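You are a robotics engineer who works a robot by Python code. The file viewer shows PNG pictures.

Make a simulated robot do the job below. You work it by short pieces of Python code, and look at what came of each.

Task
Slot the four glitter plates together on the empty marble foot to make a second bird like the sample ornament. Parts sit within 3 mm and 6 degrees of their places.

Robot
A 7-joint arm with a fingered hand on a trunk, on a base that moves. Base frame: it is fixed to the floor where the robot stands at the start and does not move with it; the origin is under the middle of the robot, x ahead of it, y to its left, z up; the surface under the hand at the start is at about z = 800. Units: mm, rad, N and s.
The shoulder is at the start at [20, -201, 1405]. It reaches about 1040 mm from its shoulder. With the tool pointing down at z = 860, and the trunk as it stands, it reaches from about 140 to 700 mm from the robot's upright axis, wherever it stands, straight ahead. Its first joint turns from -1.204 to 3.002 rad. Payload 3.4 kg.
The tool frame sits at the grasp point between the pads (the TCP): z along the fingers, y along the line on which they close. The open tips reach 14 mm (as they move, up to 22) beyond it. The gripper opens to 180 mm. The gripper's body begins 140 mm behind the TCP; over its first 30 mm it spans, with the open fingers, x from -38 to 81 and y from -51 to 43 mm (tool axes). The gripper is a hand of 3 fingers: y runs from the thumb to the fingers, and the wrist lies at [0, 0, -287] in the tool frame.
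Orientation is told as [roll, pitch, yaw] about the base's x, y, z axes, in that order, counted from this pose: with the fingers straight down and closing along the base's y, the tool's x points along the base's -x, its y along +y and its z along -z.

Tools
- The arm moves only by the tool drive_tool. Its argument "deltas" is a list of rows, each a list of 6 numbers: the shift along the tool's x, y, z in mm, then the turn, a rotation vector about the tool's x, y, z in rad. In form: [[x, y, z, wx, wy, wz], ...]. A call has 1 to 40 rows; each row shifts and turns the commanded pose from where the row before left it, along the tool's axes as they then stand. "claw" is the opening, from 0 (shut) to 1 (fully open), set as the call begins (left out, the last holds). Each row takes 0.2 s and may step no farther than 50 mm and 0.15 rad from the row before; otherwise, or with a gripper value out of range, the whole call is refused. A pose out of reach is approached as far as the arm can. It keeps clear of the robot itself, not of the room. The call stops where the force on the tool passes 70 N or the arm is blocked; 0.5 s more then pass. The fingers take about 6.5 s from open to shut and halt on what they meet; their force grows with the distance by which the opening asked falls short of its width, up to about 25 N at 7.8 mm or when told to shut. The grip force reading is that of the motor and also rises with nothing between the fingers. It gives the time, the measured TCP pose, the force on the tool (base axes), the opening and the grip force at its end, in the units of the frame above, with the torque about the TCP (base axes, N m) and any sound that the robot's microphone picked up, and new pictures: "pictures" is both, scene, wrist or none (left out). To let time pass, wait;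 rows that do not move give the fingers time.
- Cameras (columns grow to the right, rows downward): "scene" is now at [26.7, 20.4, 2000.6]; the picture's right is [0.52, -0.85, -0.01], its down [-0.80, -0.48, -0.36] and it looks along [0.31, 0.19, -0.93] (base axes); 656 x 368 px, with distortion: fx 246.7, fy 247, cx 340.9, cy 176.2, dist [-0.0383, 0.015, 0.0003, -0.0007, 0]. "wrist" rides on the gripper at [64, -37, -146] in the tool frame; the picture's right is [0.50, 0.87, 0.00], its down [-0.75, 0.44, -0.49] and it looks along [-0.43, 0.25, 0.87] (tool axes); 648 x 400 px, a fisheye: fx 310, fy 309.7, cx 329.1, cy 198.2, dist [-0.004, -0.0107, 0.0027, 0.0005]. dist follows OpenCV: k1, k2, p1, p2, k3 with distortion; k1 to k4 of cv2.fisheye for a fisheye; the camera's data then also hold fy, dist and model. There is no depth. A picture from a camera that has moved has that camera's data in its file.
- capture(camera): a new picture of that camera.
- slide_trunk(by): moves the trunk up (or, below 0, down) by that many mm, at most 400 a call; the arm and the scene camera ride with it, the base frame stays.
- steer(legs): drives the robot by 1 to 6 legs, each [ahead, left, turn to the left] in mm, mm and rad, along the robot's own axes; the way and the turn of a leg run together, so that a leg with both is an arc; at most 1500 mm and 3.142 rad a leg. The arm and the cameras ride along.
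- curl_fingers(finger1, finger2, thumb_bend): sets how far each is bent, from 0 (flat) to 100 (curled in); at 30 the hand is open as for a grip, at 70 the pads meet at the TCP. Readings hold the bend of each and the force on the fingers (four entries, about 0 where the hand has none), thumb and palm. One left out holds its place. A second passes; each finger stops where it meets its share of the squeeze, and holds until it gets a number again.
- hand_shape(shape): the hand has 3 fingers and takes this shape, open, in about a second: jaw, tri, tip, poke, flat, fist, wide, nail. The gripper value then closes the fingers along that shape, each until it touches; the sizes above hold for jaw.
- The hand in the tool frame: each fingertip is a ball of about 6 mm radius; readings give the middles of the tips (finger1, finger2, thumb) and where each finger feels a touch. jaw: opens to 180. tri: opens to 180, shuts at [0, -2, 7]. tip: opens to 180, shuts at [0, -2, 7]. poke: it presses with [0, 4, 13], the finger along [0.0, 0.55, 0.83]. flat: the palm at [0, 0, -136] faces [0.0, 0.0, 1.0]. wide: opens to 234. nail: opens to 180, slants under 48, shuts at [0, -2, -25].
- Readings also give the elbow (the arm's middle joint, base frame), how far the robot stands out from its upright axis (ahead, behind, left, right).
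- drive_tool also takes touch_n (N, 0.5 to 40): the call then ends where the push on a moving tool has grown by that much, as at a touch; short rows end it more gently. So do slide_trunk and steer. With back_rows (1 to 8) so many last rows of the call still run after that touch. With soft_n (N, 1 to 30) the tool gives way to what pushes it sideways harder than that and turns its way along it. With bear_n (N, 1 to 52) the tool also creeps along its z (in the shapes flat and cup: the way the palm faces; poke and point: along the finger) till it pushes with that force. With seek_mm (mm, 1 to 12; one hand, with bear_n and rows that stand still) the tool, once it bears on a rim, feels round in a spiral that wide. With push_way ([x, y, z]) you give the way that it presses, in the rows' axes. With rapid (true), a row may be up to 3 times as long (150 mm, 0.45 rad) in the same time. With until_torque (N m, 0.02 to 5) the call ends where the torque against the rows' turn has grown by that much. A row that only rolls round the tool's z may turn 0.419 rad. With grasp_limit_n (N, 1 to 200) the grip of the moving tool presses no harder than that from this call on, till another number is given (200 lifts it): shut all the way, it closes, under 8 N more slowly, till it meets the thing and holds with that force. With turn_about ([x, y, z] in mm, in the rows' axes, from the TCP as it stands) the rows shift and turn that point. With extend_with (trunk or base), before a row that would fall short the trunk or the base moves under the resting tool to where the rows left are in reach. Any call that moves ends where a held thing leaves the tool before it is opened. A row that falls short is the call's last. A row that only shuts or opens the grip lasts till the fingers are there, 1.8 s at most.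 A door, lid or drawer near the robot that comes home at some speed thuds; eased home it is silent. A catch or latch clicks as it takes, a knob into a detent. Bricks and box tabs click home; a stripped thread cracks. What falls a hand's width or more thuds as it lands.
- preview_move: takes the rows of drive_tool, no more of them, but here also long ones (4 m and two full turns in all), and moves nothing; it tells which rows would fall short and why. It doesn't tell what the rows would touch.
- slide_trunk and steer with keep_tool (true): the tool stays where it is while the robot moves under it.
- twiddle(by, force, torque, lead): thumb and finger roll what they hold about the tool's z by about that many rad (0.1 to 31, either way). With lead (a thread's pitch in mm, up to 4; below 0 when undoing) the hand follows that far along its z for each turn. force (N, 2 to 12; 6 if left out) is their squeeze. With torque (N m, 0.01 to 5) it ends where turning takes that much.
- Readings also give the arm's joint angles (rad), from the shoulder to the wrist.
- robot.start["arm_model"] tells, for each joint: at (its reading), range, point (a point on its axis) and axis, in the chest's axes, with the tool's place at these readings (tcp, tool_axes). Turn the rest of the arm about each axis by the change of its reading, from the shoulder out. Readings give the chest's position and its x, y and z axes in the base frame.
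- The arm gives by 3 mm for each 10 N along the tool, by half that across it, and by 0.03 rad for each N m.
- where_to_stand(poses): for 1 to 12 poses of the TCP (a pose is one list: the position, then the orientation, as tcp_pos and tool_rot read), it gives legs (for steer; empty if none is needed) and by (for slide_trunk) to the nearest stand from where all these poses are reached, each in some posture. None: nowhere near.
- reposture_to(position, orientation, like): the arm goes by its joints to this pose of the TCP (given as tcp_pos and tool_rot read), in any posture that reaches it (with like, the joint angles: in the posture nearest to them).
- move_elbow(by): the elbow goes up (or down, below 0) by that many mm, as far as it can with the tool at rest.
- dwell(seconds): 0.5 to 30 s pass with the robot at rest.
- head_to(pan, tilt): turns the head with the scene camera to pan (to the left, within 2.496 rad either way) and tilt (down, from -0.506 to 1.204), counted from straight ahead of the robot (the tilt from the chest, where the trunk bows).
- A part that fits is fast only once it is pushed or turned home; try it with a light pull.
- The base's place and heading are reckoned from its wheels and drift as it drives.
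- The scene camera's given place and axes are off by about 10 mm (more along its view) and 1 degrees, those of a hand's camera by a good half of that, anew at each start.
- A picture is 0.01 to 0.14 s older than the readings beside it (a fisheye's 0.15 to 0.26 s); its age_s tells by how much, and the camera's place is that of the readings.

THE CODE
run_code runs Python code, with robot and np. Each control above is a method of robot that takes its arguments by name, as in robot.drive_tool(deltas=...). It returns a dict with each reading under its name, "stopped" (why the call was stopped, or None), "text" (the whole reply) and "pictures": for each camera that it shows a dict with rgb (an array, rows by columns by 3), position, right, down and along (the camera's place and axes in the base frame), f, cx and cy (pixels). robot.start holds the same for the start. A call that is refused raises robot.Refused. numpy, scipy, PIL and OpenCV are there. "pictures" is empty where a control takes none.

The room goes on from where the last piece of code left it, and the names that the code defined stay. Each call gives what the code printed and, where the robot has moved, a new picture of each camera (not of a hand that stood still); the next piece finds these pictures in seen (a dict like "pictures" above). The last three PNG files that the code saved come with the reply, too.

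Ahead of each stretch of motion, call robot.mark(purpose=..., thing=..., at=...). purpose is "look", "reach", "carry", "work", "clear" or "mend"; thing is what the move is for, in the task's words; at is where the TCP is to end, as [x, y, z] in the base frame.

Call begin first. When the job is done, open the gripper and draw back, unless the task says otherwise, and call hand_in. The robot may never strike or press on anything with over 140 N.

Request:
begin()

```text
The code runs in /workdir/runs/start0.
t: 0.0
tcp_pos: [446.7, -414.5, 1092.8]
tool_rot: [-0.002, -0.001, 0.0]
force: [0.0, -0.3, -1.2]
torque: [-0.04, 0.02, -0.02]
grip_width: 180.2
finger_force: 0.0
shape: jaw
bend: [30.0, 30.0, 30.0]
finger forces: [0.0, 0.0, 0.0, 0.0, 0.1, 0.0]
fingertips: [[83.4, 48.1, 7.5], [-83.1, 48.0, 7.2], [0.4, -95.8, 6.2]]
joint angles: [0.899, 1.358, -0.887, 2.147, 1.468, -1.665, -0.834]
elbow: [111.8, -573.5, 1356.3]
trunk travel left (down, up): [-510.0, 32.0]
robot x, y, heading: [-1.0, 2.3, -0.001]
stands out: [538.0, 257.0, 239.0, 658.0]
chest position: [3.7, -7.2, 1404.4]
chest axes: [[1.0, 0.0, -0.0026], [0.0, 1.0, 0.0058], [0.0026, -0.0058, 1.0]]
head pan, tilt: [0.548, 1.201]
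at 0 s; pictures: scene, wrist
```

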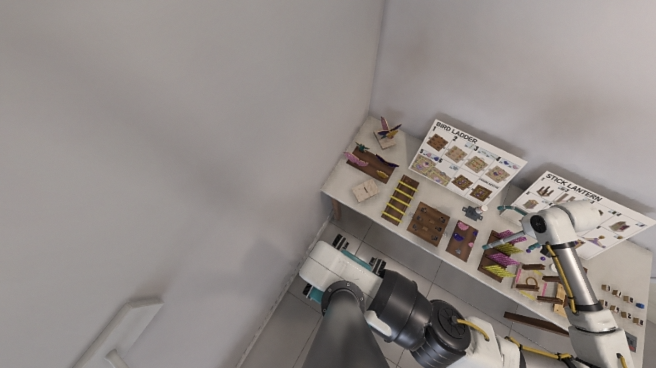

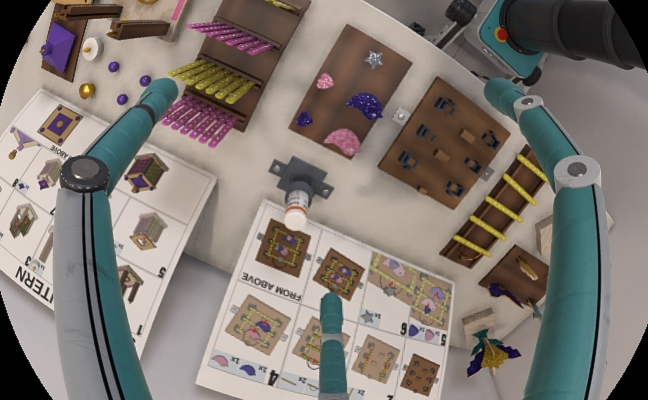

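```python
import numpy as np, cv2
from PIL import Image
s=robot.start
print({k:v for k,v in s.items() if k not in('pictures','text')})
for k,p in s['pictures'].items():
    print(k,{a:b for a,b in p.items() if a!='rgb'})
def zoom(p,box,sc,name):
    rgb=p['rgb'] if isinstance(p,dict) else p
    x0,y0,x1,y1=box
    im=cv2.resize(rgb[y0:y1,x0:x1],None,fx=sc,fy=sc,interpolation=cv2.INTER_CUBIC)
    Image.fromarray(im).save(name)
zoom(s['pictures']['scene'],(310,100,450,230),7,'a.png')
zoom(s['pictures']['wrist'],(430,200,600,400),5,'b.png')
```

```text
{'stopped': None, 't': 0.0, 'tcp_pos': [446.7, -414.5, 1092.8], 'tool_rot': [-0.002, -0.001, 0.0], 'force': [0.0, -0.3, -1.2], 'torque': [-0.04, 0.02, -0.02], 'grip_width': 180.2, 'finger_force': 0.0, 'shape': 'jaw', 'bend': [30.0, 30.0, 30.0], 'finger forces': [0.0, 0.0, 0.0, 0.0, 0.1, 0.0], 'fingertips': [[83.4, 48.1, 7.5], [-83.1, 48.0, 7.2], [0.4, -95.8, 6.2]], 'joint angles': [0.899, 1.358, -0.887, 2.147, 1.468, -1.665, -0.834], 'elbow': [111.8, -573.5, 1356.3], 'trunk travel left (down, up)': [-510.0, 32.0], 'robot x, y, heading': [-1.0, 2.3, -0.001], 'stands out': [538.0, 257.0, 239.0, 658.0], 'chest position': [3.7, -7.2, 1404.4], 'chest axes': [[1.0, 0.0, -0.0026], [0.0, 1.0, 0.0058], [0.0026, -0.0058, 1.0]], 'head pan, tilt': [0.548, 1.201], 'arm_model': {'at': [0.89937, 1.35822, -0.8861, 2.14658, 1.468, -1.66452, -0.83444], 'range': [[-1.15192, 2.96706], [-0.40143, 2.56563], [-2.56563, 2.56563], [0.03491, 2.51327], [-2.86234, 2.86234], [-2.00713, 2.00713], [-3.00197, 3.00197]], 'point': [[17.4, -118.0, 1.3], [17.4, -192.9, 1.7], [36.5, -305.8, -12.8], [112.7, -564.0, -45.7], [218.2, -511.4, -38.5], [440.8, -398.7, -16.3], [441.0, -399.3, -71.3]], 'axis': [[0.0, -1.0, 0.0058], [-0.6207, -0.0045, -0.784], [0.1654, -0.9782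, -0.1253], [-0.0038, -0.1277, 0.9918], [0.7371, 0.6699, 0.0891], [0.6718, -0.7407, 0.0106], [0.0038, -0.0109, -0.9999]], 'slides': [False, False, False, False, False, False, False], 'tcp': [441.9, -401.9, -303.5], 'tool_axes': [[-1.0, -0.0004, -0.0038], [-0.0003, 0.9999, -0.0109], [0.0038, -0.0109, -0.9999]]}}
scene {'position': array([  26.7,   20.4, 2000.6]), 'right': array([ 0.5214, -0.8533, -0.0059]), 'down': array([-0.796 , -0.4839, -0.3637]), 'along': array([ 0.3075,  0.1943, -0.9315]), 'f': 246.7, 'cx': 340.9, 'cy': 176.2, 'fy': 247.0, 'dist': array([-0.0383,  0.015 ,  0.0003, -0.0007,  0.    ]), 'model': 'radial', 'age_s': 0.045}
wrist {'position': array([ 381.1, -450.1, 1239.8]), 'right': array([-4.997e-01,  8.662e-01, -1.000e-04]), 'down': array([0.7539, 0.435 , 0.4924]), 'along': array([ 0.4266,  0.2459, -0.8703]), 'f': 310.0, 'cx': 329.1, 'cy': 198.2, 'fy': 309.7, 'dist': array([-0.004 , -0.0107,  0.0027,  0.0005]), 'model': 'fisheye', 'age_s': 0.231}
at 0 s; pictures: a.png, b.png
```

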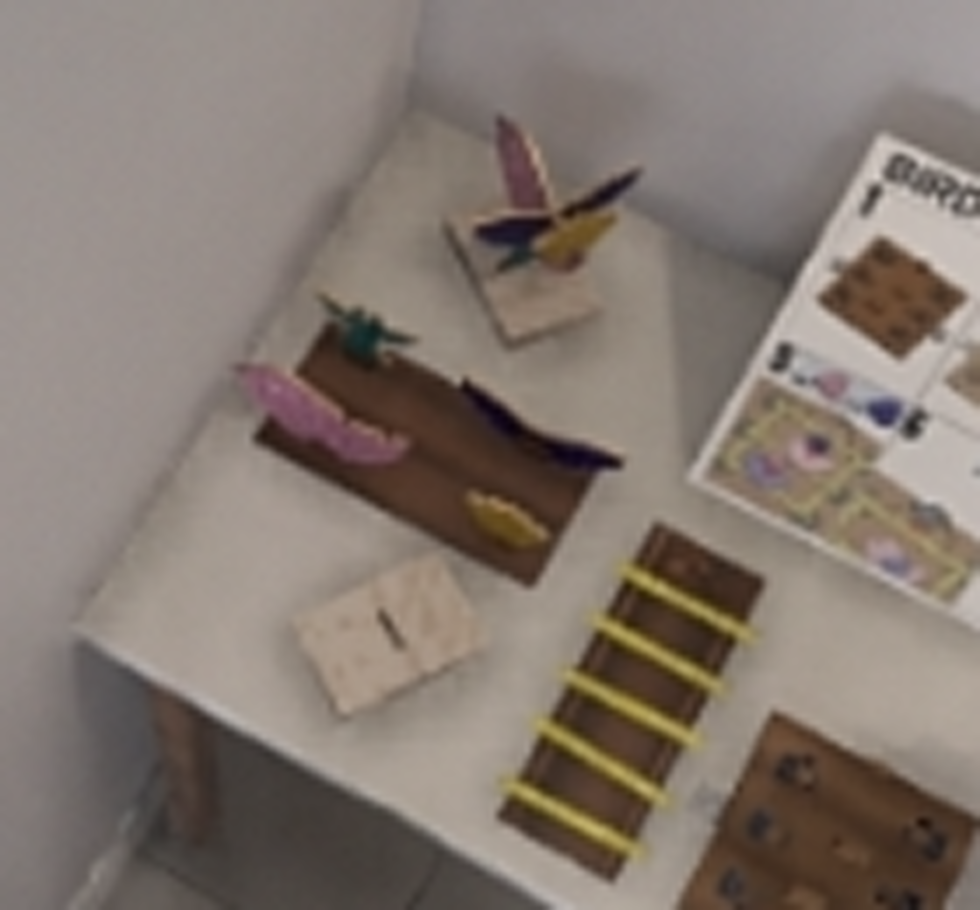

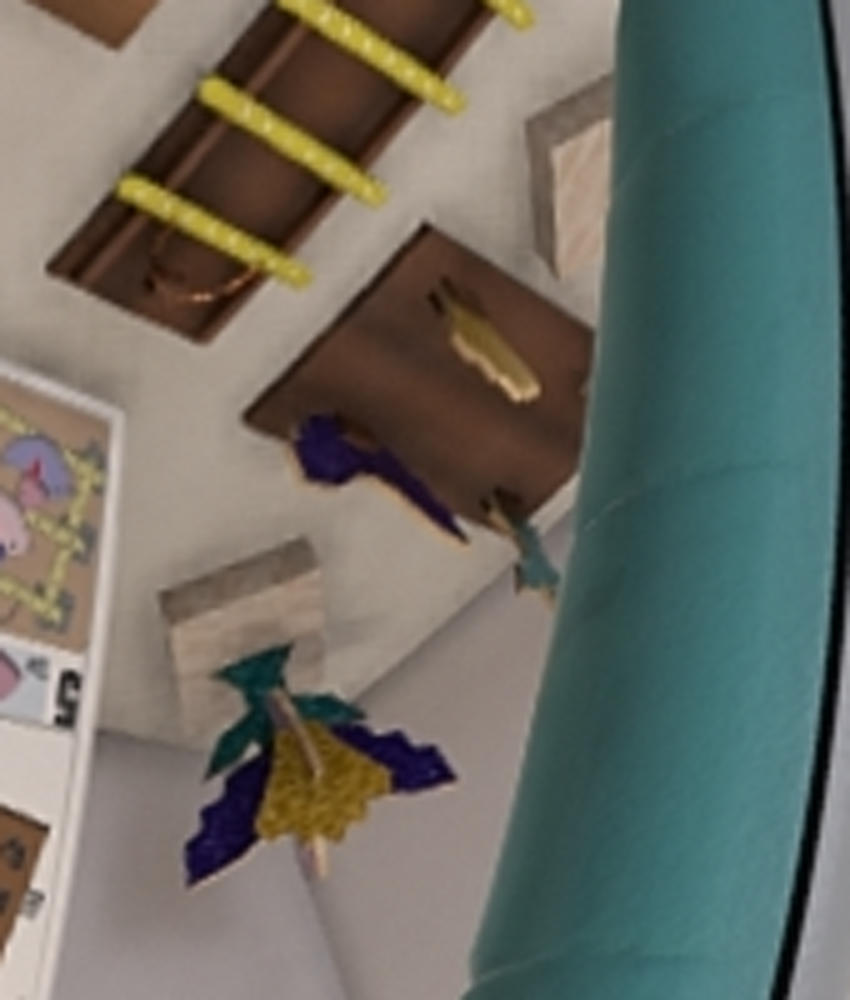

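```python
from scipy.spatial.transform import Rotation as Rot
def Kof(p): return np.array([[p['f'],0,p['cx']],[0,p.get('fy',p['f']),p['cy']],[0,0,1.]])
def Rof(p):
    R=np.array([p['right'],p['down'],p['along']]).T
    U,_,Vt=np.linalg.svd(R); return U@Vt
def rays(p,uv):
    uv=np.asarray(uv,float).reshape(-1,1,2)
    if p['model']=='fisheye':
        x=(uv[:,0,0]-p['cx'])/p['f']; y=(uv[:,0,1]-p['cy'])/p['fy']
        rd=np.hypot(x,y); th=rd.copy(); k=p['dist']
        for _ in range(20):
            f=th*(1+k[0]*th**2+k[1]*th**4+k[2]*th**6+k[3]*th**8)-rd
            df=1+3*k[0]*th**2+5*k[1]*th**4+7*k[2]*th**6+9*k[3]*th**8
            th-=f/df
        s_=np.sin(th)/np.maximum(rd,1e-12)
        d=np.stack([x*s_,y*s_,np.cos(th)],1)
    else:
        n=cv2.undistortPoints(uv,Kof(p),np.array(p['dist']))[:,0]
        d=np.c_[n,np.ones(len(n))]; d/=np.linalg.norm(d,axis=1)[:,None]
    return d@Rof(p).T
def proj(p,P):
    P=np.asarray(P,float).reshape(-1,3)
    c=(P-p['position'])@Rof(p)
    if p['model']=='fisheye':
        r=np.hypot(c[:,0],c[:,1]); th=np.arctan2(r,c[:,2]); k=p['dist']
        rd=th*(1+k[0]*th**2+k[1]*th**4+k[2]*th**6+k[3]*th**8)
        s_=rd/np.maximum(r,1e-12)
        return np.stack([c[:,0]*s_*p['f']+p['cx'],c[:,1]*s_*p['fy']+p['cy']],1)
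    return cv2.projectPoints(c,np.zeros(3),np.zeros(3),Kof(p),np.array(p['dist']))[0][:,0]
def onz(p,uv,z):
    d=rays(p,uv); t=(z-p['position'][2])/d[:,2]
    return p['position']+d*t[:,None]
def tri(obs):
    A=np.zeros((3,3));b=np.zeros(3)
    for p,uv in obs:
        d=rays(p,uv)[0];M=np.eye(3)-np.outer(d,d);A+=M;b+=M@p['position']
    X=np.linalg.solve(A,b)
    return X,[np.round(proj(p,X)[0]-uv,1) for p,uv in obs]
np.set_printoptions(precision=2,suppress=True,linewidth=160)
S0=s['pictures']['scene'];W0=s['pictures']['wrist']
def za(u,v): return ((u+.5)/7-.5+310,(v+.5)/7-.5+100)
def zb(u,v): return ((u+.5)/5-.5+430,(v+.5)/5-.5+200)
print('rack corner',tri([(S0,za(535,586)),(W0,zb(428,224))]))
print('sample foot corner',tri([(S0,za(512,340)),(W0,zb(316,570))]))
print('wing tip a',tri([(S0,za(640,168)),(W0,zb(190,885))]))
print('wing tip b',tri([(S0,za(475,228)),(W0,zb(457,778))]))
print('foot',onz(S0,[za(293,620),za(437,555),za(487,640),za(342,712)],820))
print('rack',onz(S0,[za(253,437),za(333,322),za(598,470),za(535,586)],810))
print('table',onz(S0,[za(78,628),za(415,108),za(660,230),za(560,905)],800))
print('sample',onz(S0,[za(447,220),za(512,340),za(605,305)],820))
```

```text
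rack corner (array([499.32,  50.2 , 815.5 ]), [array([-0.4,  0.9]), array([-0.9,  2.1])])
sample foot corner (array([662.47, 157.55, 831.27]), [array([-0.3,  0.4]), array([-0.5,  0.9])])
wing tip a (array([769.43, 130.43, 948.05]), [array([-0.3,  0.3]), array([-0.6,  0.8])])
wing tip b (array([662.47, 207.43, 949.18]), [array([-0.4,  0.5]), array([-0.7,  1.1])])
foot [[388.9  187.65 820.  ]
 [486.64 123.11 820.  ]
 [448.2   61.02 820.  ]
 [348.   123.32 820.  ]]
rack [[501.84 289.03 810.  ]
 [618.35 286.42 810.  ]
 [613.39  53.29 810.  ]
 [506.6   50.9  810.  ]]
table [[307.99 321.72 800.  ]
 [832.04 330.68 800.  ]
 [832.53 105.74 800.  ]
 [312.45 -72.43 800.  ]]
sample [[739.24 252.64 820.  ]
 [671.44 158.8  820.  ]
 [736.1  111.33 820.  ]]
at 0 s; pictures: none, as the robot has not moved
```

```python
zoom(S0,(200,60,560,368),3.5,'a.png')
zoom(W0,(0,0,648,400),2,'b.png')
for yaw in (-1.571,1.571):
    poses=[[590,250,880,0,0,yaw],[590,250,1000,0,0,yaw],[420,125,880,0,0,yaw-0.57],[420,125,1050,0,0,yaw+1.0],[530,100,850,0,0,yaw]]
    r=robot.where_to_stand(poses=poses); print(r['text'])
```

```text
legs: [[75.0, 75.0, 0.0]]
by: -200.0
legs: [[75.0, 75.0, 0.0]]
by: -200.0
at 0 s; pictures: scene, wrist, a.png, b.png
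```

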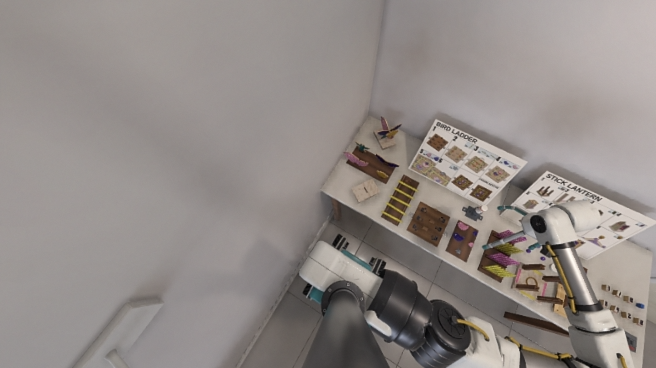

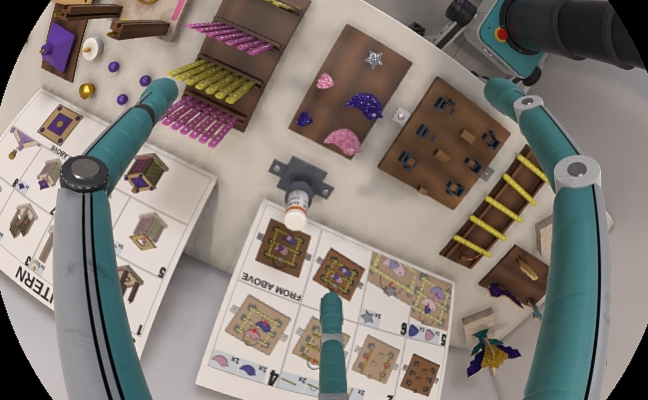

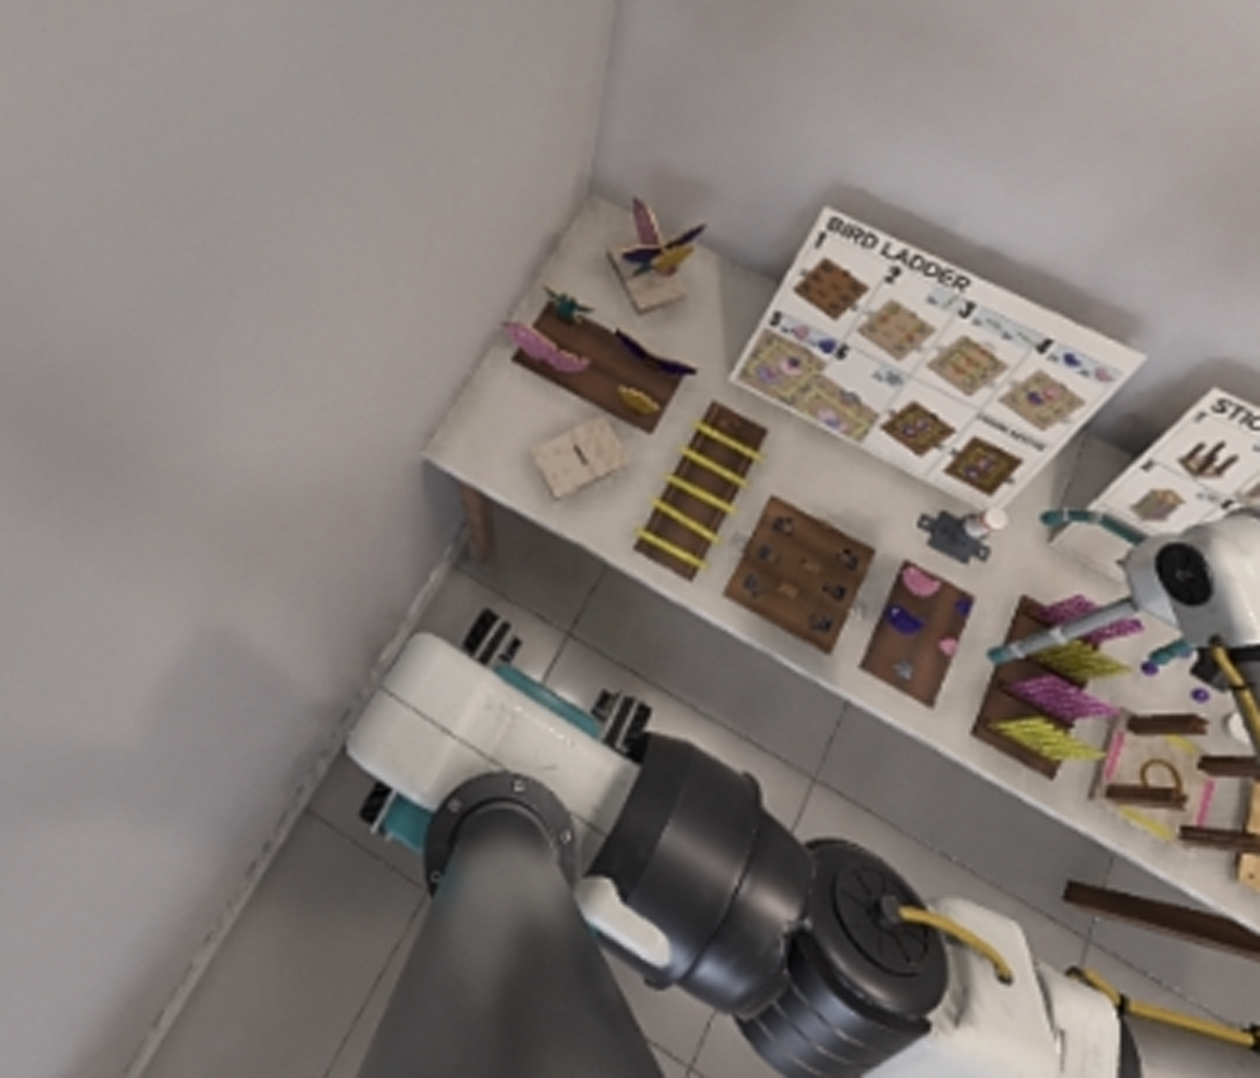

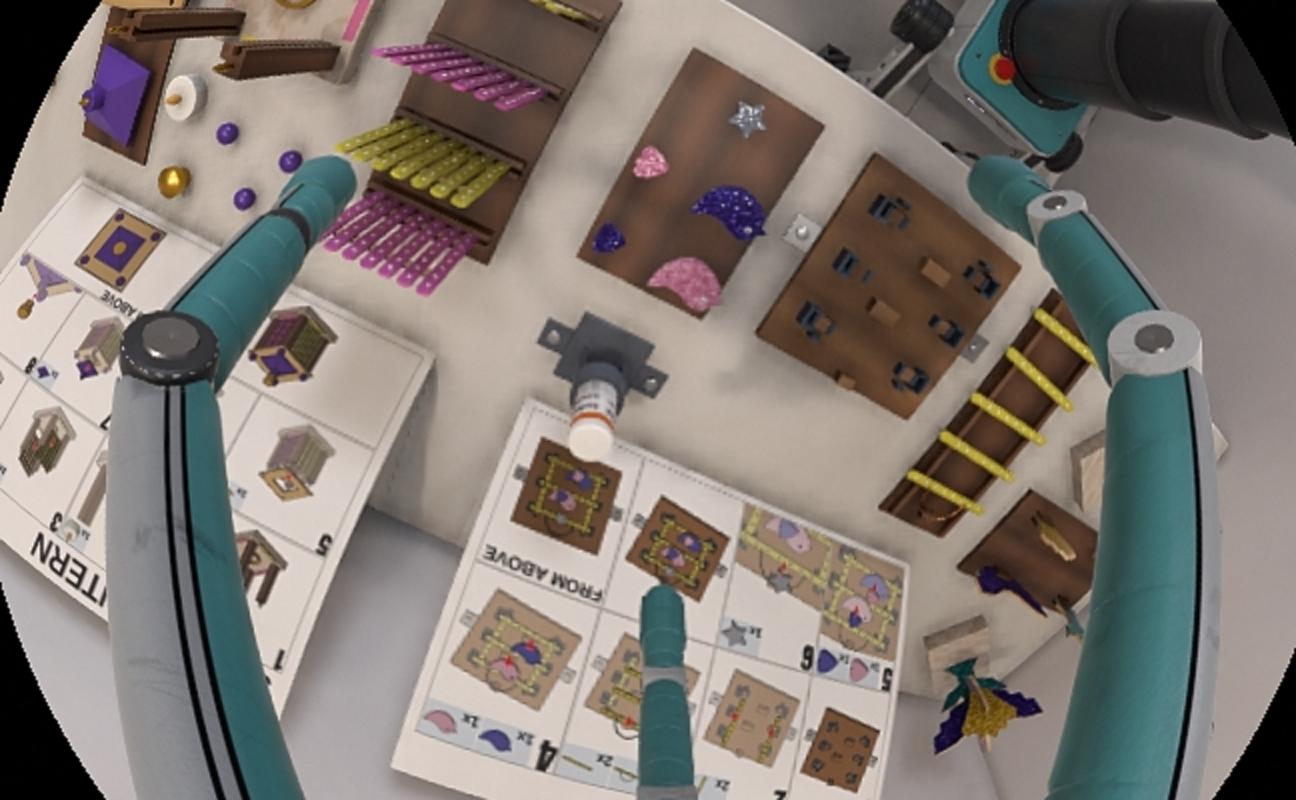

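```python
def zc(u,v): return ((u+.5)/3.5-.5+200,(v+.5)/3.5-.5+60)
print('wall floor',onz(S0,[zc(135,1075),zc(308,808),zc(462,560)],0))
print('corner dirs'); 
for uv in [zc(590,180),zc(615,5)]:
    d=rays(S0,uv)[0]; print(d, 'y at x=850:',20.4+d[1]/d[0]*(850-26.7))
print('leg',onz(S0,[zc(480,560)],0))
print('wheels',onz(S0,[zc(490,610),zc(625,692)],50))
print('table front',onz(S0,[zc(423,456),zc(845,697),zc(1255,940)],800))
AM=s['arm_model']
def fk(q,chest_pos,chest_axes=np.eye(3)):
    T=np.eye(4); pts=[]
    for i in range(7):
        a=np.array(AM['axis'][i]);a/=np.linalg.norm(a);p=np.array(AM['point'][i])
        pts.append((T@np.r_[p,1])[:3])
        R=Rot.from_rotvec(a*(q[i]-AM['at'][i])).as_matrix()
        Ti=np.eye(4);Ti[:3,:3]=R;Ti[:3,3]=p-R@p
        T=T@Ti
    C=np.array(chest_axes).T
    return C@(T@np.r_[AM['tcp'],1])[:3]+chest_pos, C@T[:3,:3]@np.array(AM['tool_axes']).T, np.array(pts)@C.T+chest_pos
print(fk(s['joint angles'],s['chest position'],s['chest axes']))
R0=np.diag([-1.,1,-1])
def Rtool(rpy): return Rot.from_euler('xyz',rpy).as_matrix()@R0
def rpy_of(R): return Rot.from_matrix(R@R0.T).as_euler('xyz')
P=np.array(AM['point']);print(np.linalg.norm(P[3]-P[1]),np.linalg.norm(P[5]-P[3]))
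```

```text
wall floor [[-862.53  309.12    0.  ]
 [-295.93  300.76    0.  ]
 [ 323.73  304.12    0.  ]]
corner dirs
[ 0.55  0.22 -0.8 ] y at x=850: 345.5409698029247
[ 0.68  0.27 -0.68] y at x=850: 348.99356741257094
leg [[345.57 268.3    0.  ]]
wheels [[ 254.01  184.13   50.  ]
 [ 256.54 -156.03   50.  ]]
table front [[ 304.52  320.77  800.  ]
 [ 313.79 -342.27  800.  ]
 [ 311.7  -888.47  800.  ]]
(array([ 444.33, -407.18, 1096.91]), array([[-1.  , -0.  , -0.  ],
       [-0.  ,  1.  , -0.01],
       [ 0.  , -0.01, -1.  ]]), array([[  21.1 , -125.21, 1404.97],
       [  21.1 , -200.11, 1404.94],
       [  40.18, -312.92, 1389.71],
       [ 116.33, -570.91, 1355.02],
       [ 221.82, -518.27, 1362.13],
       [ 444.42, -405.55, 1384.13],
       [ 444.39, -405.85, 1329.13]]))
386.0622488666822 368.5621521534733
at 0 s; pictures: none, as the robot has not moved
```

```python
for uv in [(646,68),(610,68),(560,52),(520,45),(612,1),(640,30)]:
    d=rays(W0,uv)[0]; t=(0-W0['position'][1])/d[1]; print(uv,W0['position']+d*t)
# instruction board top corners
print(tri([(S0,zc(827,208)),(W0,(455,399))]))
print(tri([(S0,zc(1145,357)),(W0,(196,384))]))
print(tri([(S0,zc(995,512)),(W0,(265,198))]))
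print(tri([(S0,zc(730,382)),(W0,(454,281))]))
print(tri([(S0,zc(995,520)),(W0,(296,220))]))
```

```text
(646, 68) [ 56.48   0.   878.05]
(610, 68) [ 81.87   0.   792.02]
(560, 52) [ 71.99   0.   614.7 ]
(520, 45) [ 71.67   0.   427.48]
(612, 1) [-117.94    0.    700.31]
(640, 30) [-35.43   0.   822.16]
(array([ 756.86,    4.12, 1055.17]), [array([-6.1,  6.1]), array([-11.6,  15.6])])
(array([ 790.44, -415.52, 1076.13]), [array([-0.3,  0. ]), array([-0.6,  0.2])])
(array([ 645.03, -419.74,  817.43]), [array([-0.8,  0.8]), array([-1.9,  2.8])])
(array([632.66, -11.16, 816.47]), [array([-0.3,  0.4]), array([-0.6,  1.1])])
(array([ 579.7 , -382.3 ,  931.13]), [array([-0.2,  0.2]), array([-0.6,  0.8])])
at 0 s; pictures: none, as the robot has not moved
```

```python
import pickle
LOG=[]
def show(r):
    print({k:r[k] for k in ('stopped','t','tcp_pos','tool_rot','force','torque','grip_width','finger_force','finger forces','fingertips','joint angles','chest position') if k in r})
    ex={k:v for k,v in r.items() if k not in s and k!='pictures'}
    if ex: print(ex)
robot.mark(purpose='reach',thing='teal glitter plate',at=[567,-414,1093])
r=robot.steer(legs=[[120,0,0]]); last=r
print(r['text'])
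```

```text
t: 1.8
tcp_pos: [567.3, -413.8, 1093.2]
tool_rot: [-0.001, 0.001, 0.0]
force: [0.0, -0.3, 0.8]
torque: [-0.01, 0.0, -0.01]
grip_width: 180.2
finger_force: 0.0
shape: jaw
bend: [30.0, 30.0, 30.0]
finger forces: [0.0, 0.0, 0.1, 0.0, 0.0, 0.1]
fingertips: [[83.4, 48.1, 7.5], [-83.1, 48.0, 7.2], [0.4, -95.8, 6.2]]
joint angles: [0.899, 1.36, -0.885, 2.147, 1.47, -1.665, -0.834]
elbow: [239.2, -574.1, 1355.1]
trunk travel left (down, up): [-510.0, 32.0]
robot x, y, heading: [120.2, -1.4, -0.003]
stands out: [538.0, 276.0, 239.0, 658.0]
chest position: [123.7, -8.3, 1405.1]
chest axes: [[1.0, 0.0005, -0.0023], [-0.0005, 1.0, 0.0057], [0.0023, -0.0057, 1.0]]
head pan, tilt: [0.548, 1.201]
at 2 s; pictures: scene, wrist
```

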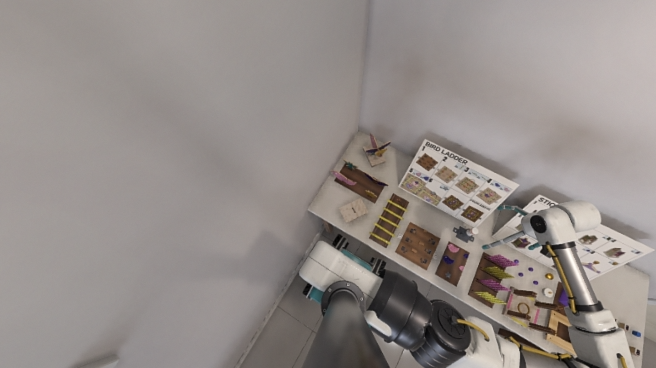

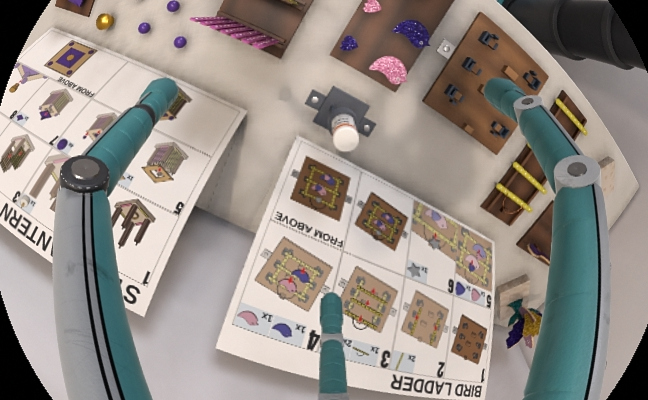

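```python
PICS=[]
def keep(p,r,name):
    p=dict(p); p['tcp']=np.array(r['tcp_pos']); p['rpy']=np.array(r['tool_rot']); p['name']=name; p['tips']=np.array(r['fingertips'])
    PICS.append(p); return p
W1=keep(seen['wrist'],last,'W1'); S1=seen['scene']
cmdP=np.array(last['tcp_pos']); cmdR=Rtool(last['tool_rot'])
def mkrows(wps,P0=None,Rs=None,step=40,rstep=0.12,ease=True):
    # wps: list of (pos,R); piecewise path, evenly timed, eased at both ends
    P0=cmdP if P0 is None else P0; Rs=cmdR if Rs is None else Rs
    Ps=[np.array(P0,float)]+[np.array(w[0],float) for w in wps]; RR=[Rs]+[w[1] for w in wps]
    L=[max(np.linalg.norm(Ps[i+1]-Ps[i])/step,np.linalg.norm(Rot.from_matrix(RR[i].T@RR[i+1]).as_rotvec())/rstep,1e-6) for i in range(len(wps))]
    cum=np.r_[0,np.cumsum(L)]; tot=cum[-1]
    if ease and tot>1.5:
        n=int(np.ceil(tot-1+1e-9))+2; w=np.ones(n); w[0]=w[-1]=0.5
    else:
        n=max(1,int(np.ceil(tot-1e-6))); w=np.ones(n)
    ss=np.cumsum(w)/w.sum()*tot
    rows=[];Pp=Ps[0];Rp=RR[0]
    for t in ss:
        i=min(np.searchsorted(cum,t-1e-9)-1,len(L)-1); i=max(i,0); f=(t-cum[i])/L[i]
        P=Ps[i]+(Ps[i+1]-Ps[i])*f
        R=RR[i]@Rot.from_rotvec(Rot.from_matrix(RR[i].T@RR[i+1]).as_rotvec()*f).as_matrix()
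        rows.append(list(Rp.T@(P-Pp))+list(Rot.from_matrix(Rp.T@R).as_rotvec()));Pp=P;Rp=R
    return [[float(x) for x in r_] for r_ in rows]
def go(wps,step=40,rstep=0.12,ease=True,still=0,**kw):
    global cmdP,cmdR,last
    rows=mkrows(wps,step=step,rstep=rstep,ease=ease)+[[0]*6]*still
    r=robot.drive_tool(deltas=rows,**kw); last=r; LOG.append({k:v for k,v in r.items() if k!='pictures'})
    if r['stopped']:
        cmdP=np.array(r['tcp_pos']);cmdR=Rtool(r['tool_rot'])
    else:
        cmdP=np.array(wps[-1][0],float);cmdR=wps[-1][1]
    show(r); return r
def Y(deg): return Rtool([0,0,np.radians(deg)])
for wps in ([([450,-20,1010],Y(0)),([440,120,970],Y(0)),([590,245,960],Y(90)),([590,245,860],Y(90))],
            [([450,-20,1010],Y(0)),([440,120,970],Y(-45)),([590,245,960],Y(-90)),([590,245,860],Y(-90))]):
    print(robot.preview_move(deltas=mkrows(wps))['text'])
robot.mark(purpose='reach',thing='teal glitter plate',at=[450,-20,1010])
r=go([([450,-20,1010],Y(0))])
c=robot.capture(camera='wrist'); print(c.keys())
W2=keep(c['pictures']['wrist'],r,'W2')
zoom(W2,(0,0,648,400),2,'a.png')
```

```text
every row is in reach
fingertips at the last pose, as now bent (base frame): [[541.0, 163.0, 855.0], [540.0, 329.0, 856.0], [685.0, 246.0, 856.0]]
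every row is in reach
fingertips at the last pose, as now bent (base frame): [[637.0, 329.0, 856.0], [637.0, 163.0, 856.0], [493.0, 246.0, 856.0]]
{'stopped': None, 't': 5.4, 'tcp_pos': [448.5, -21.3, 1011.8], 'tool_rot': [-0.001, 0.001, 0.0], 'force': [0.1, 0.8, -0.4], 'torque': [-0.01, -0.02, -0.02], 'grip_width': 180.2, 'finger_force': 0.0, 'finger forces': [0.1, 0.1, 0.0, 0.0, 0.0, 0.0], 'fingertips': [[83.4, 48.1, 7.5], [-83.1, 48.0, 7.2], [0.4, -95.8, 6.2]], 'joint angles': [1.072, 0.567, -1.487, 2.457, 1.152, -1.772, 0.26], 'chest position': [125.9, -3.9, 1403.3]}
{"joints allow a turn about the tool's z of": [2.793, -3.316]}
dict_keys(['stopped', 'text', 'taken', 'pictures'])
at 5 s; pictures: scene, wrist, a.png
```

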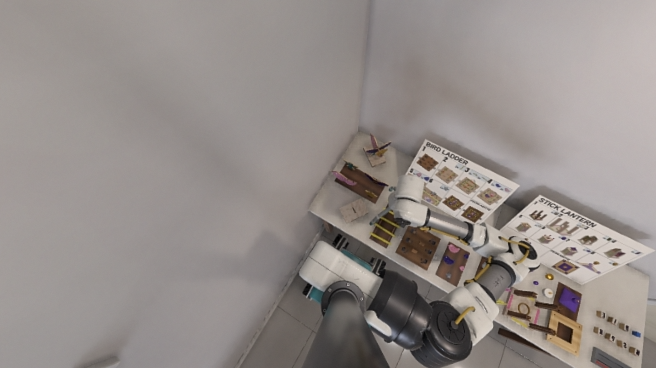

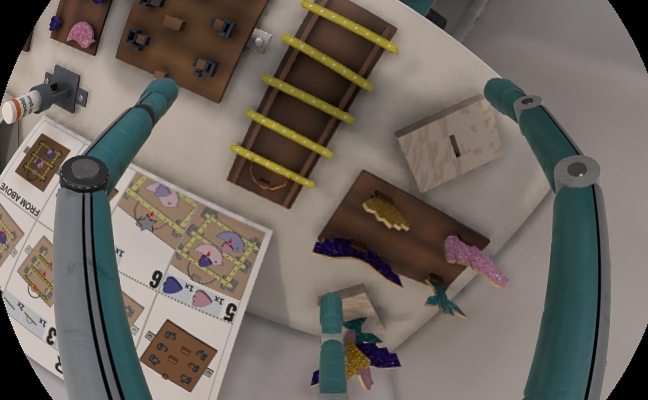

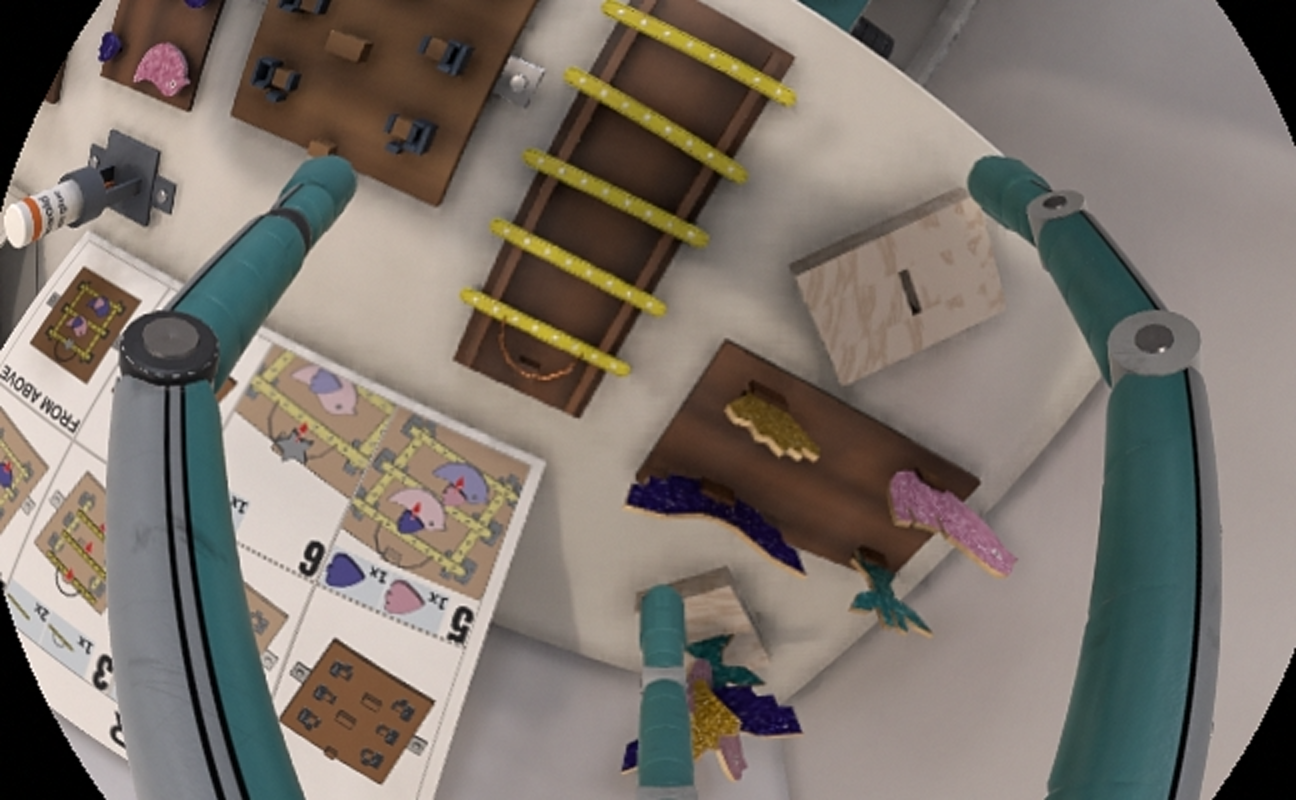

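```python
def ortho(p,O,U,V,ur,vr,sc=5,grid=10,gain=1.0,gamma=1.0,lab=True):
    # plane through O with axes U (right), V (up); ranges in mm
    O,U,V=map(lambda a:np.array(a,float),(O,U,V))
    us=np.arange(ur[0],ur[1],1/sc); vs=np.arange(vr[1],vr[0],-1/sc)
    uu,vv=np.meshgrid(us,vs)
    uv=proj(p,(O+uu[...,None]*U+vv[...,None]*V).reshape(-1,3)).reshape(*uu.shape,2).astype(np.float32)
    im=cv2.remap(p['rgb'],uv[...,0],uv[...,1],cv2.INTER_CUBIC)
    im=np.clip(255*(im/255.*gain)**gamma,0,255).astype(np.uint8)
    if grid:
        ov=im.copy()
        for u in np.arange(np.ceil(ur[0]/grid)*grid,ur[1],grid):
            x=int(round((u-ur[0])*sc)); cv2.line(ov,(x,0),(x,im.shape[0]),(255,255,255),1)
        for v in np.arange(np.ceil(vr[0]/grid)*grid,vr[1],grid):
            y=int(round((vr[1]-v)*sc)); cv2.line(ov,(0,y),(im.shape[1],y),(255,255,255),1)
        im=cv2.addWeighted(im,0.78,ov,0.22,0)
        if lab:
            for u in np.arange(np.ceil(ur[0]/grid)*grid,ur[1],grid):
                cv2.putText(im,'%d'%u,(int((u-ur[0])*sc)+2,12),0,0.4,(255,255,0),1,cv2.LINE_AA)
            for v in np.arange(np.ceil(vr[0]/grid)*grid,vr[1],grid):
                cv2.putText(im,'%d'%v,(2,int((vr[1]-v)*sc)-2),0,0.4,(255,255,0),1,cv2.LINE_AA)
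    return im
def save(im,n): Image.fromarray(im).save(n)
def zg(p,box,sc,grid=10,gamma=1.0,pts=None):
    x0,y0,x1,y1=box
    im=cv2.resize(p['rgb'][y0:y1,x0:x1],None,fx=sc,fy=sc,interpolation=cv2.INTER_CUBIC)
    im=np.clip(255*(im/255.)**gamma,0,255).astype(np.uint8)
    if grid:
        ov=im.copy()
        for u in range(-(-x0//grid)*grid,x1,grid):
            x=int((u-x0+.5)*sc);cv2.line(ov,(x,0),(x,im.shape[0]),(255,255,255),1)
        for v in range(-(-y0//grid)*grid,y1,grid):
            y=int((v-y0+.5)*sc);cv2.line(ov,(0,y),(im.shape[1],y),(255,255,255),1)
        im=cv2.addWeighted(im,0.82,ov,0.18,0)
        for u in range(-(-x0//grid)*grid,x1,grid): cv2.putText(im,str(u),(int((u-x0+.5)*sc)+2,12),0,0.4,(255,255,0),1,cv2.LINE_AA)
        for v in range(-(-y0//grid)*grid,y1,grid): cv2.putText(im,str(v),(2,int((v-y0+.5)*sc)-2),0,0.4,(255,255,0),1,cv2.LINE_AA)
    if pts is not None:
        for u,v in pts: cv2.circle(im,(int((u-x0+.5)*sc),int((v-y0+.5)*sc)),3,(255,0,0),-1)
    return im
save(zg(W2,(300,170,520,400),5),'a.png')
save(ortho(W2,[525,0,0],[0,-1,0],[0,0,1],(-320,-20),(790,960),4),'b.png')
save(ortho(W2,[595,0,0],[0,-1,0],[0,0,1],(-320,-20),(790,960),4),'c.png')
```

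```text
at 5 s; pictures: a.png, b.png, c.png
```

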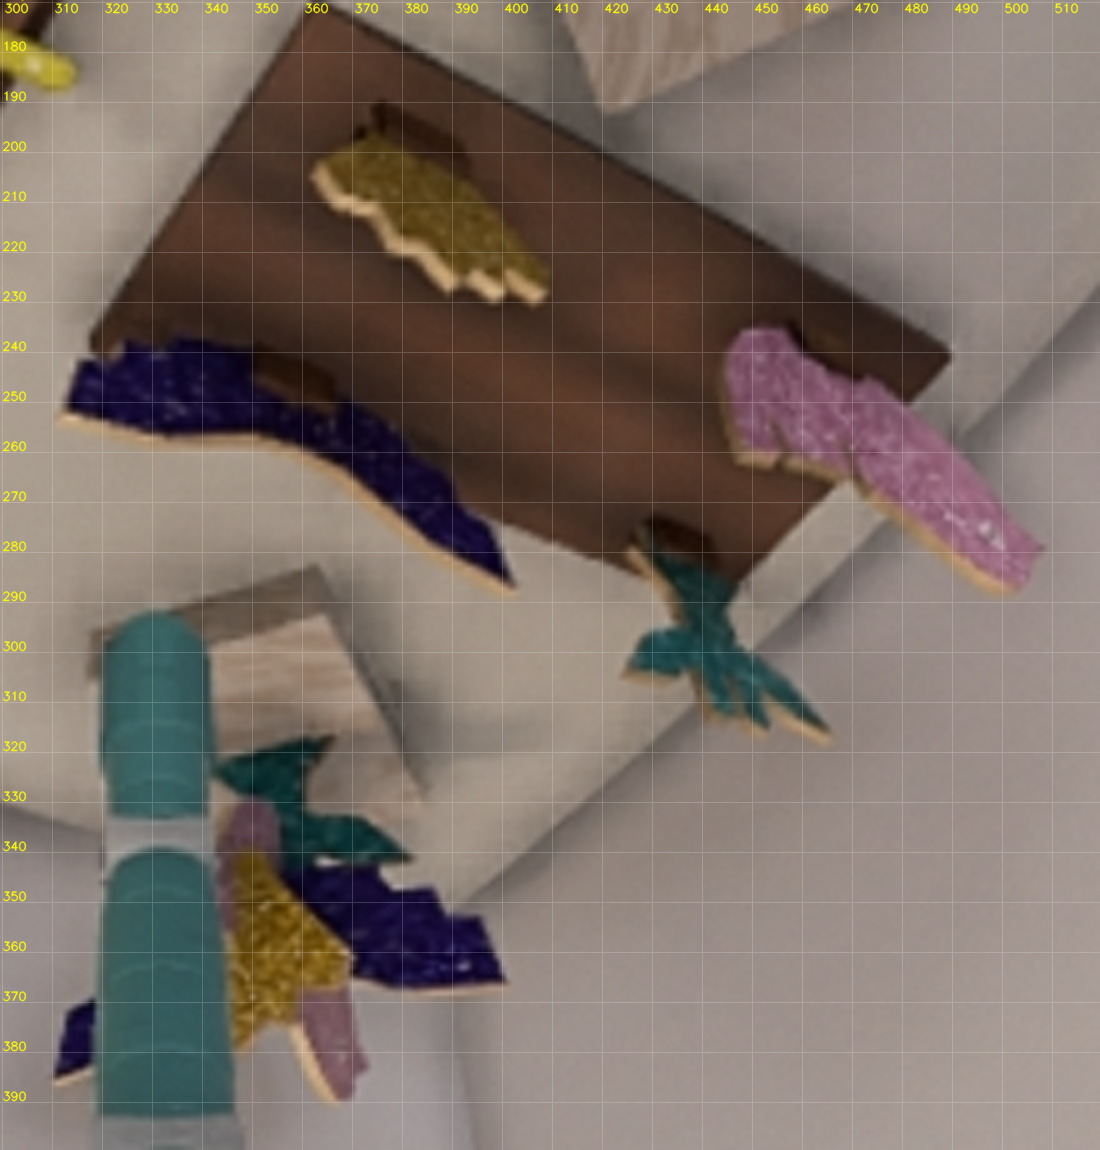

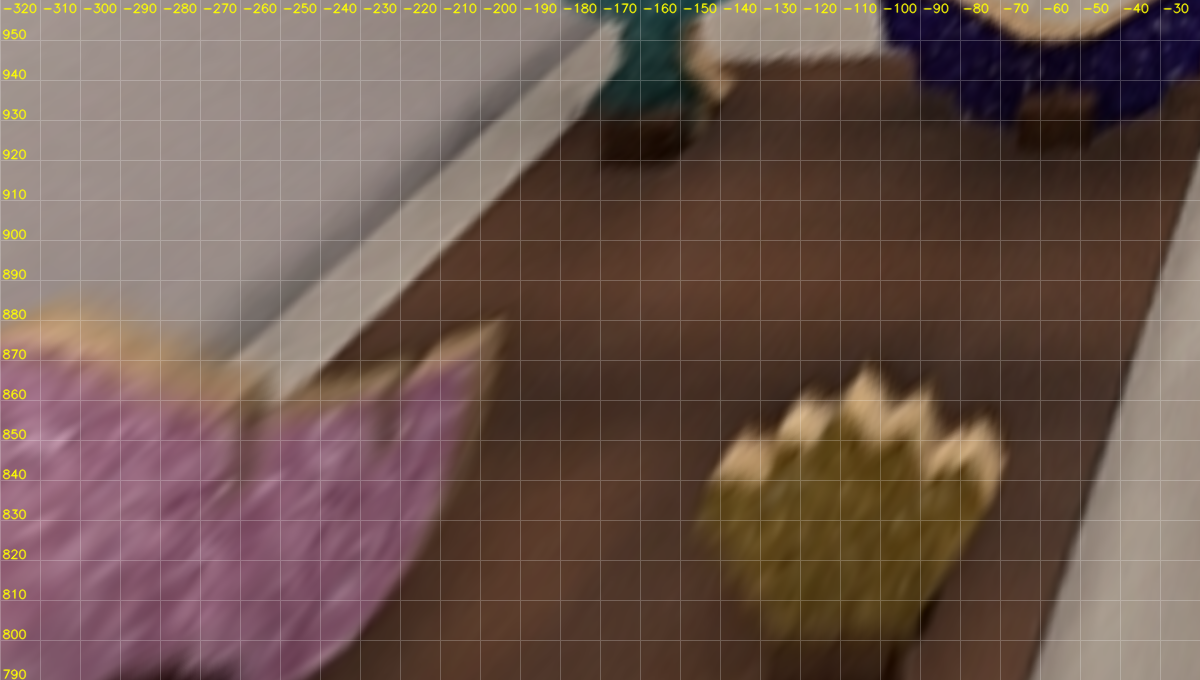

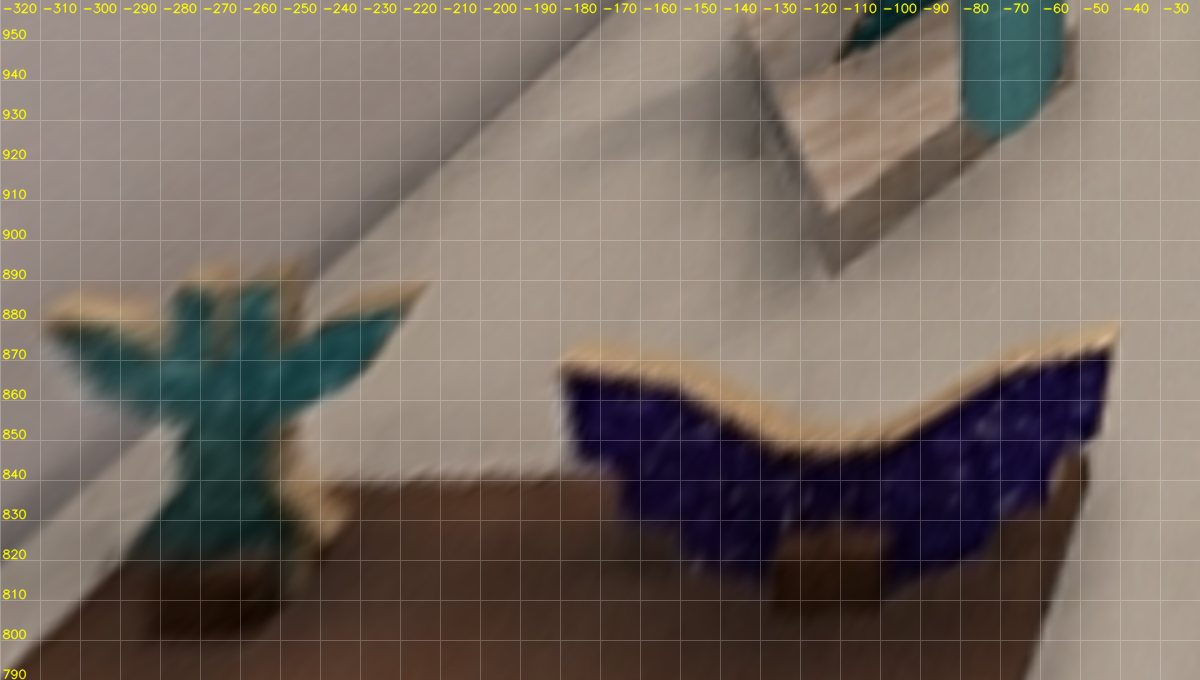

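```python
def snap(name):
    c=robot.capture(camera='wrist'); return keep(c['pictures']['wrist'],last,name)
robot.mark(purpose='reach',thing='teal glitter plate',at=[440,150,945])
r=go([([440,150,945],Y(0))])
W3=snap('W3')
save(zg(W3,(160,60,520,400),3,grid=20),'a.png')
save(ortho(W3,[515,0,0],[0,-1,0],[0,0,1],(-340,-40),(790,940),4),'b.png')
save(ortho(W3,[595,0,0],[0,-1,0],[0,0,1],(-320,-20),(790,940),4),'c.png')
```

```text
{'stopped': None, 't': 7.2, 'tcp_pos': [437.6, 150.6, 948.0], 'tool_rot': [-0.004, 0.001, 0.0], 'force': [-0.2, 0.1, 0.3], 'torque': [0.02, 0.0, 0.02], 'grip_width': 180.2, 'finger_force': 0.0, 'finger forces': [0.0, 0.0, 0.0, 0.1, 0.0, 0.0], 'fingertips': [[83.4, 48.1, 7.5], [-83.1, 48.0, 7.2], [0.4, -95.8, 6.2]], 'joint angles': [1.004, 0.108, -1.618, 2.054, 1.018, -1.735, 0.342], 'chest position': [125.3, -3.4, 1404.1]}
{"joints allow a turn about the tool's z of": [2.793, -3.491]}
at 7 s; pictures: scene, wrist, a.png, b.png, c.png
```

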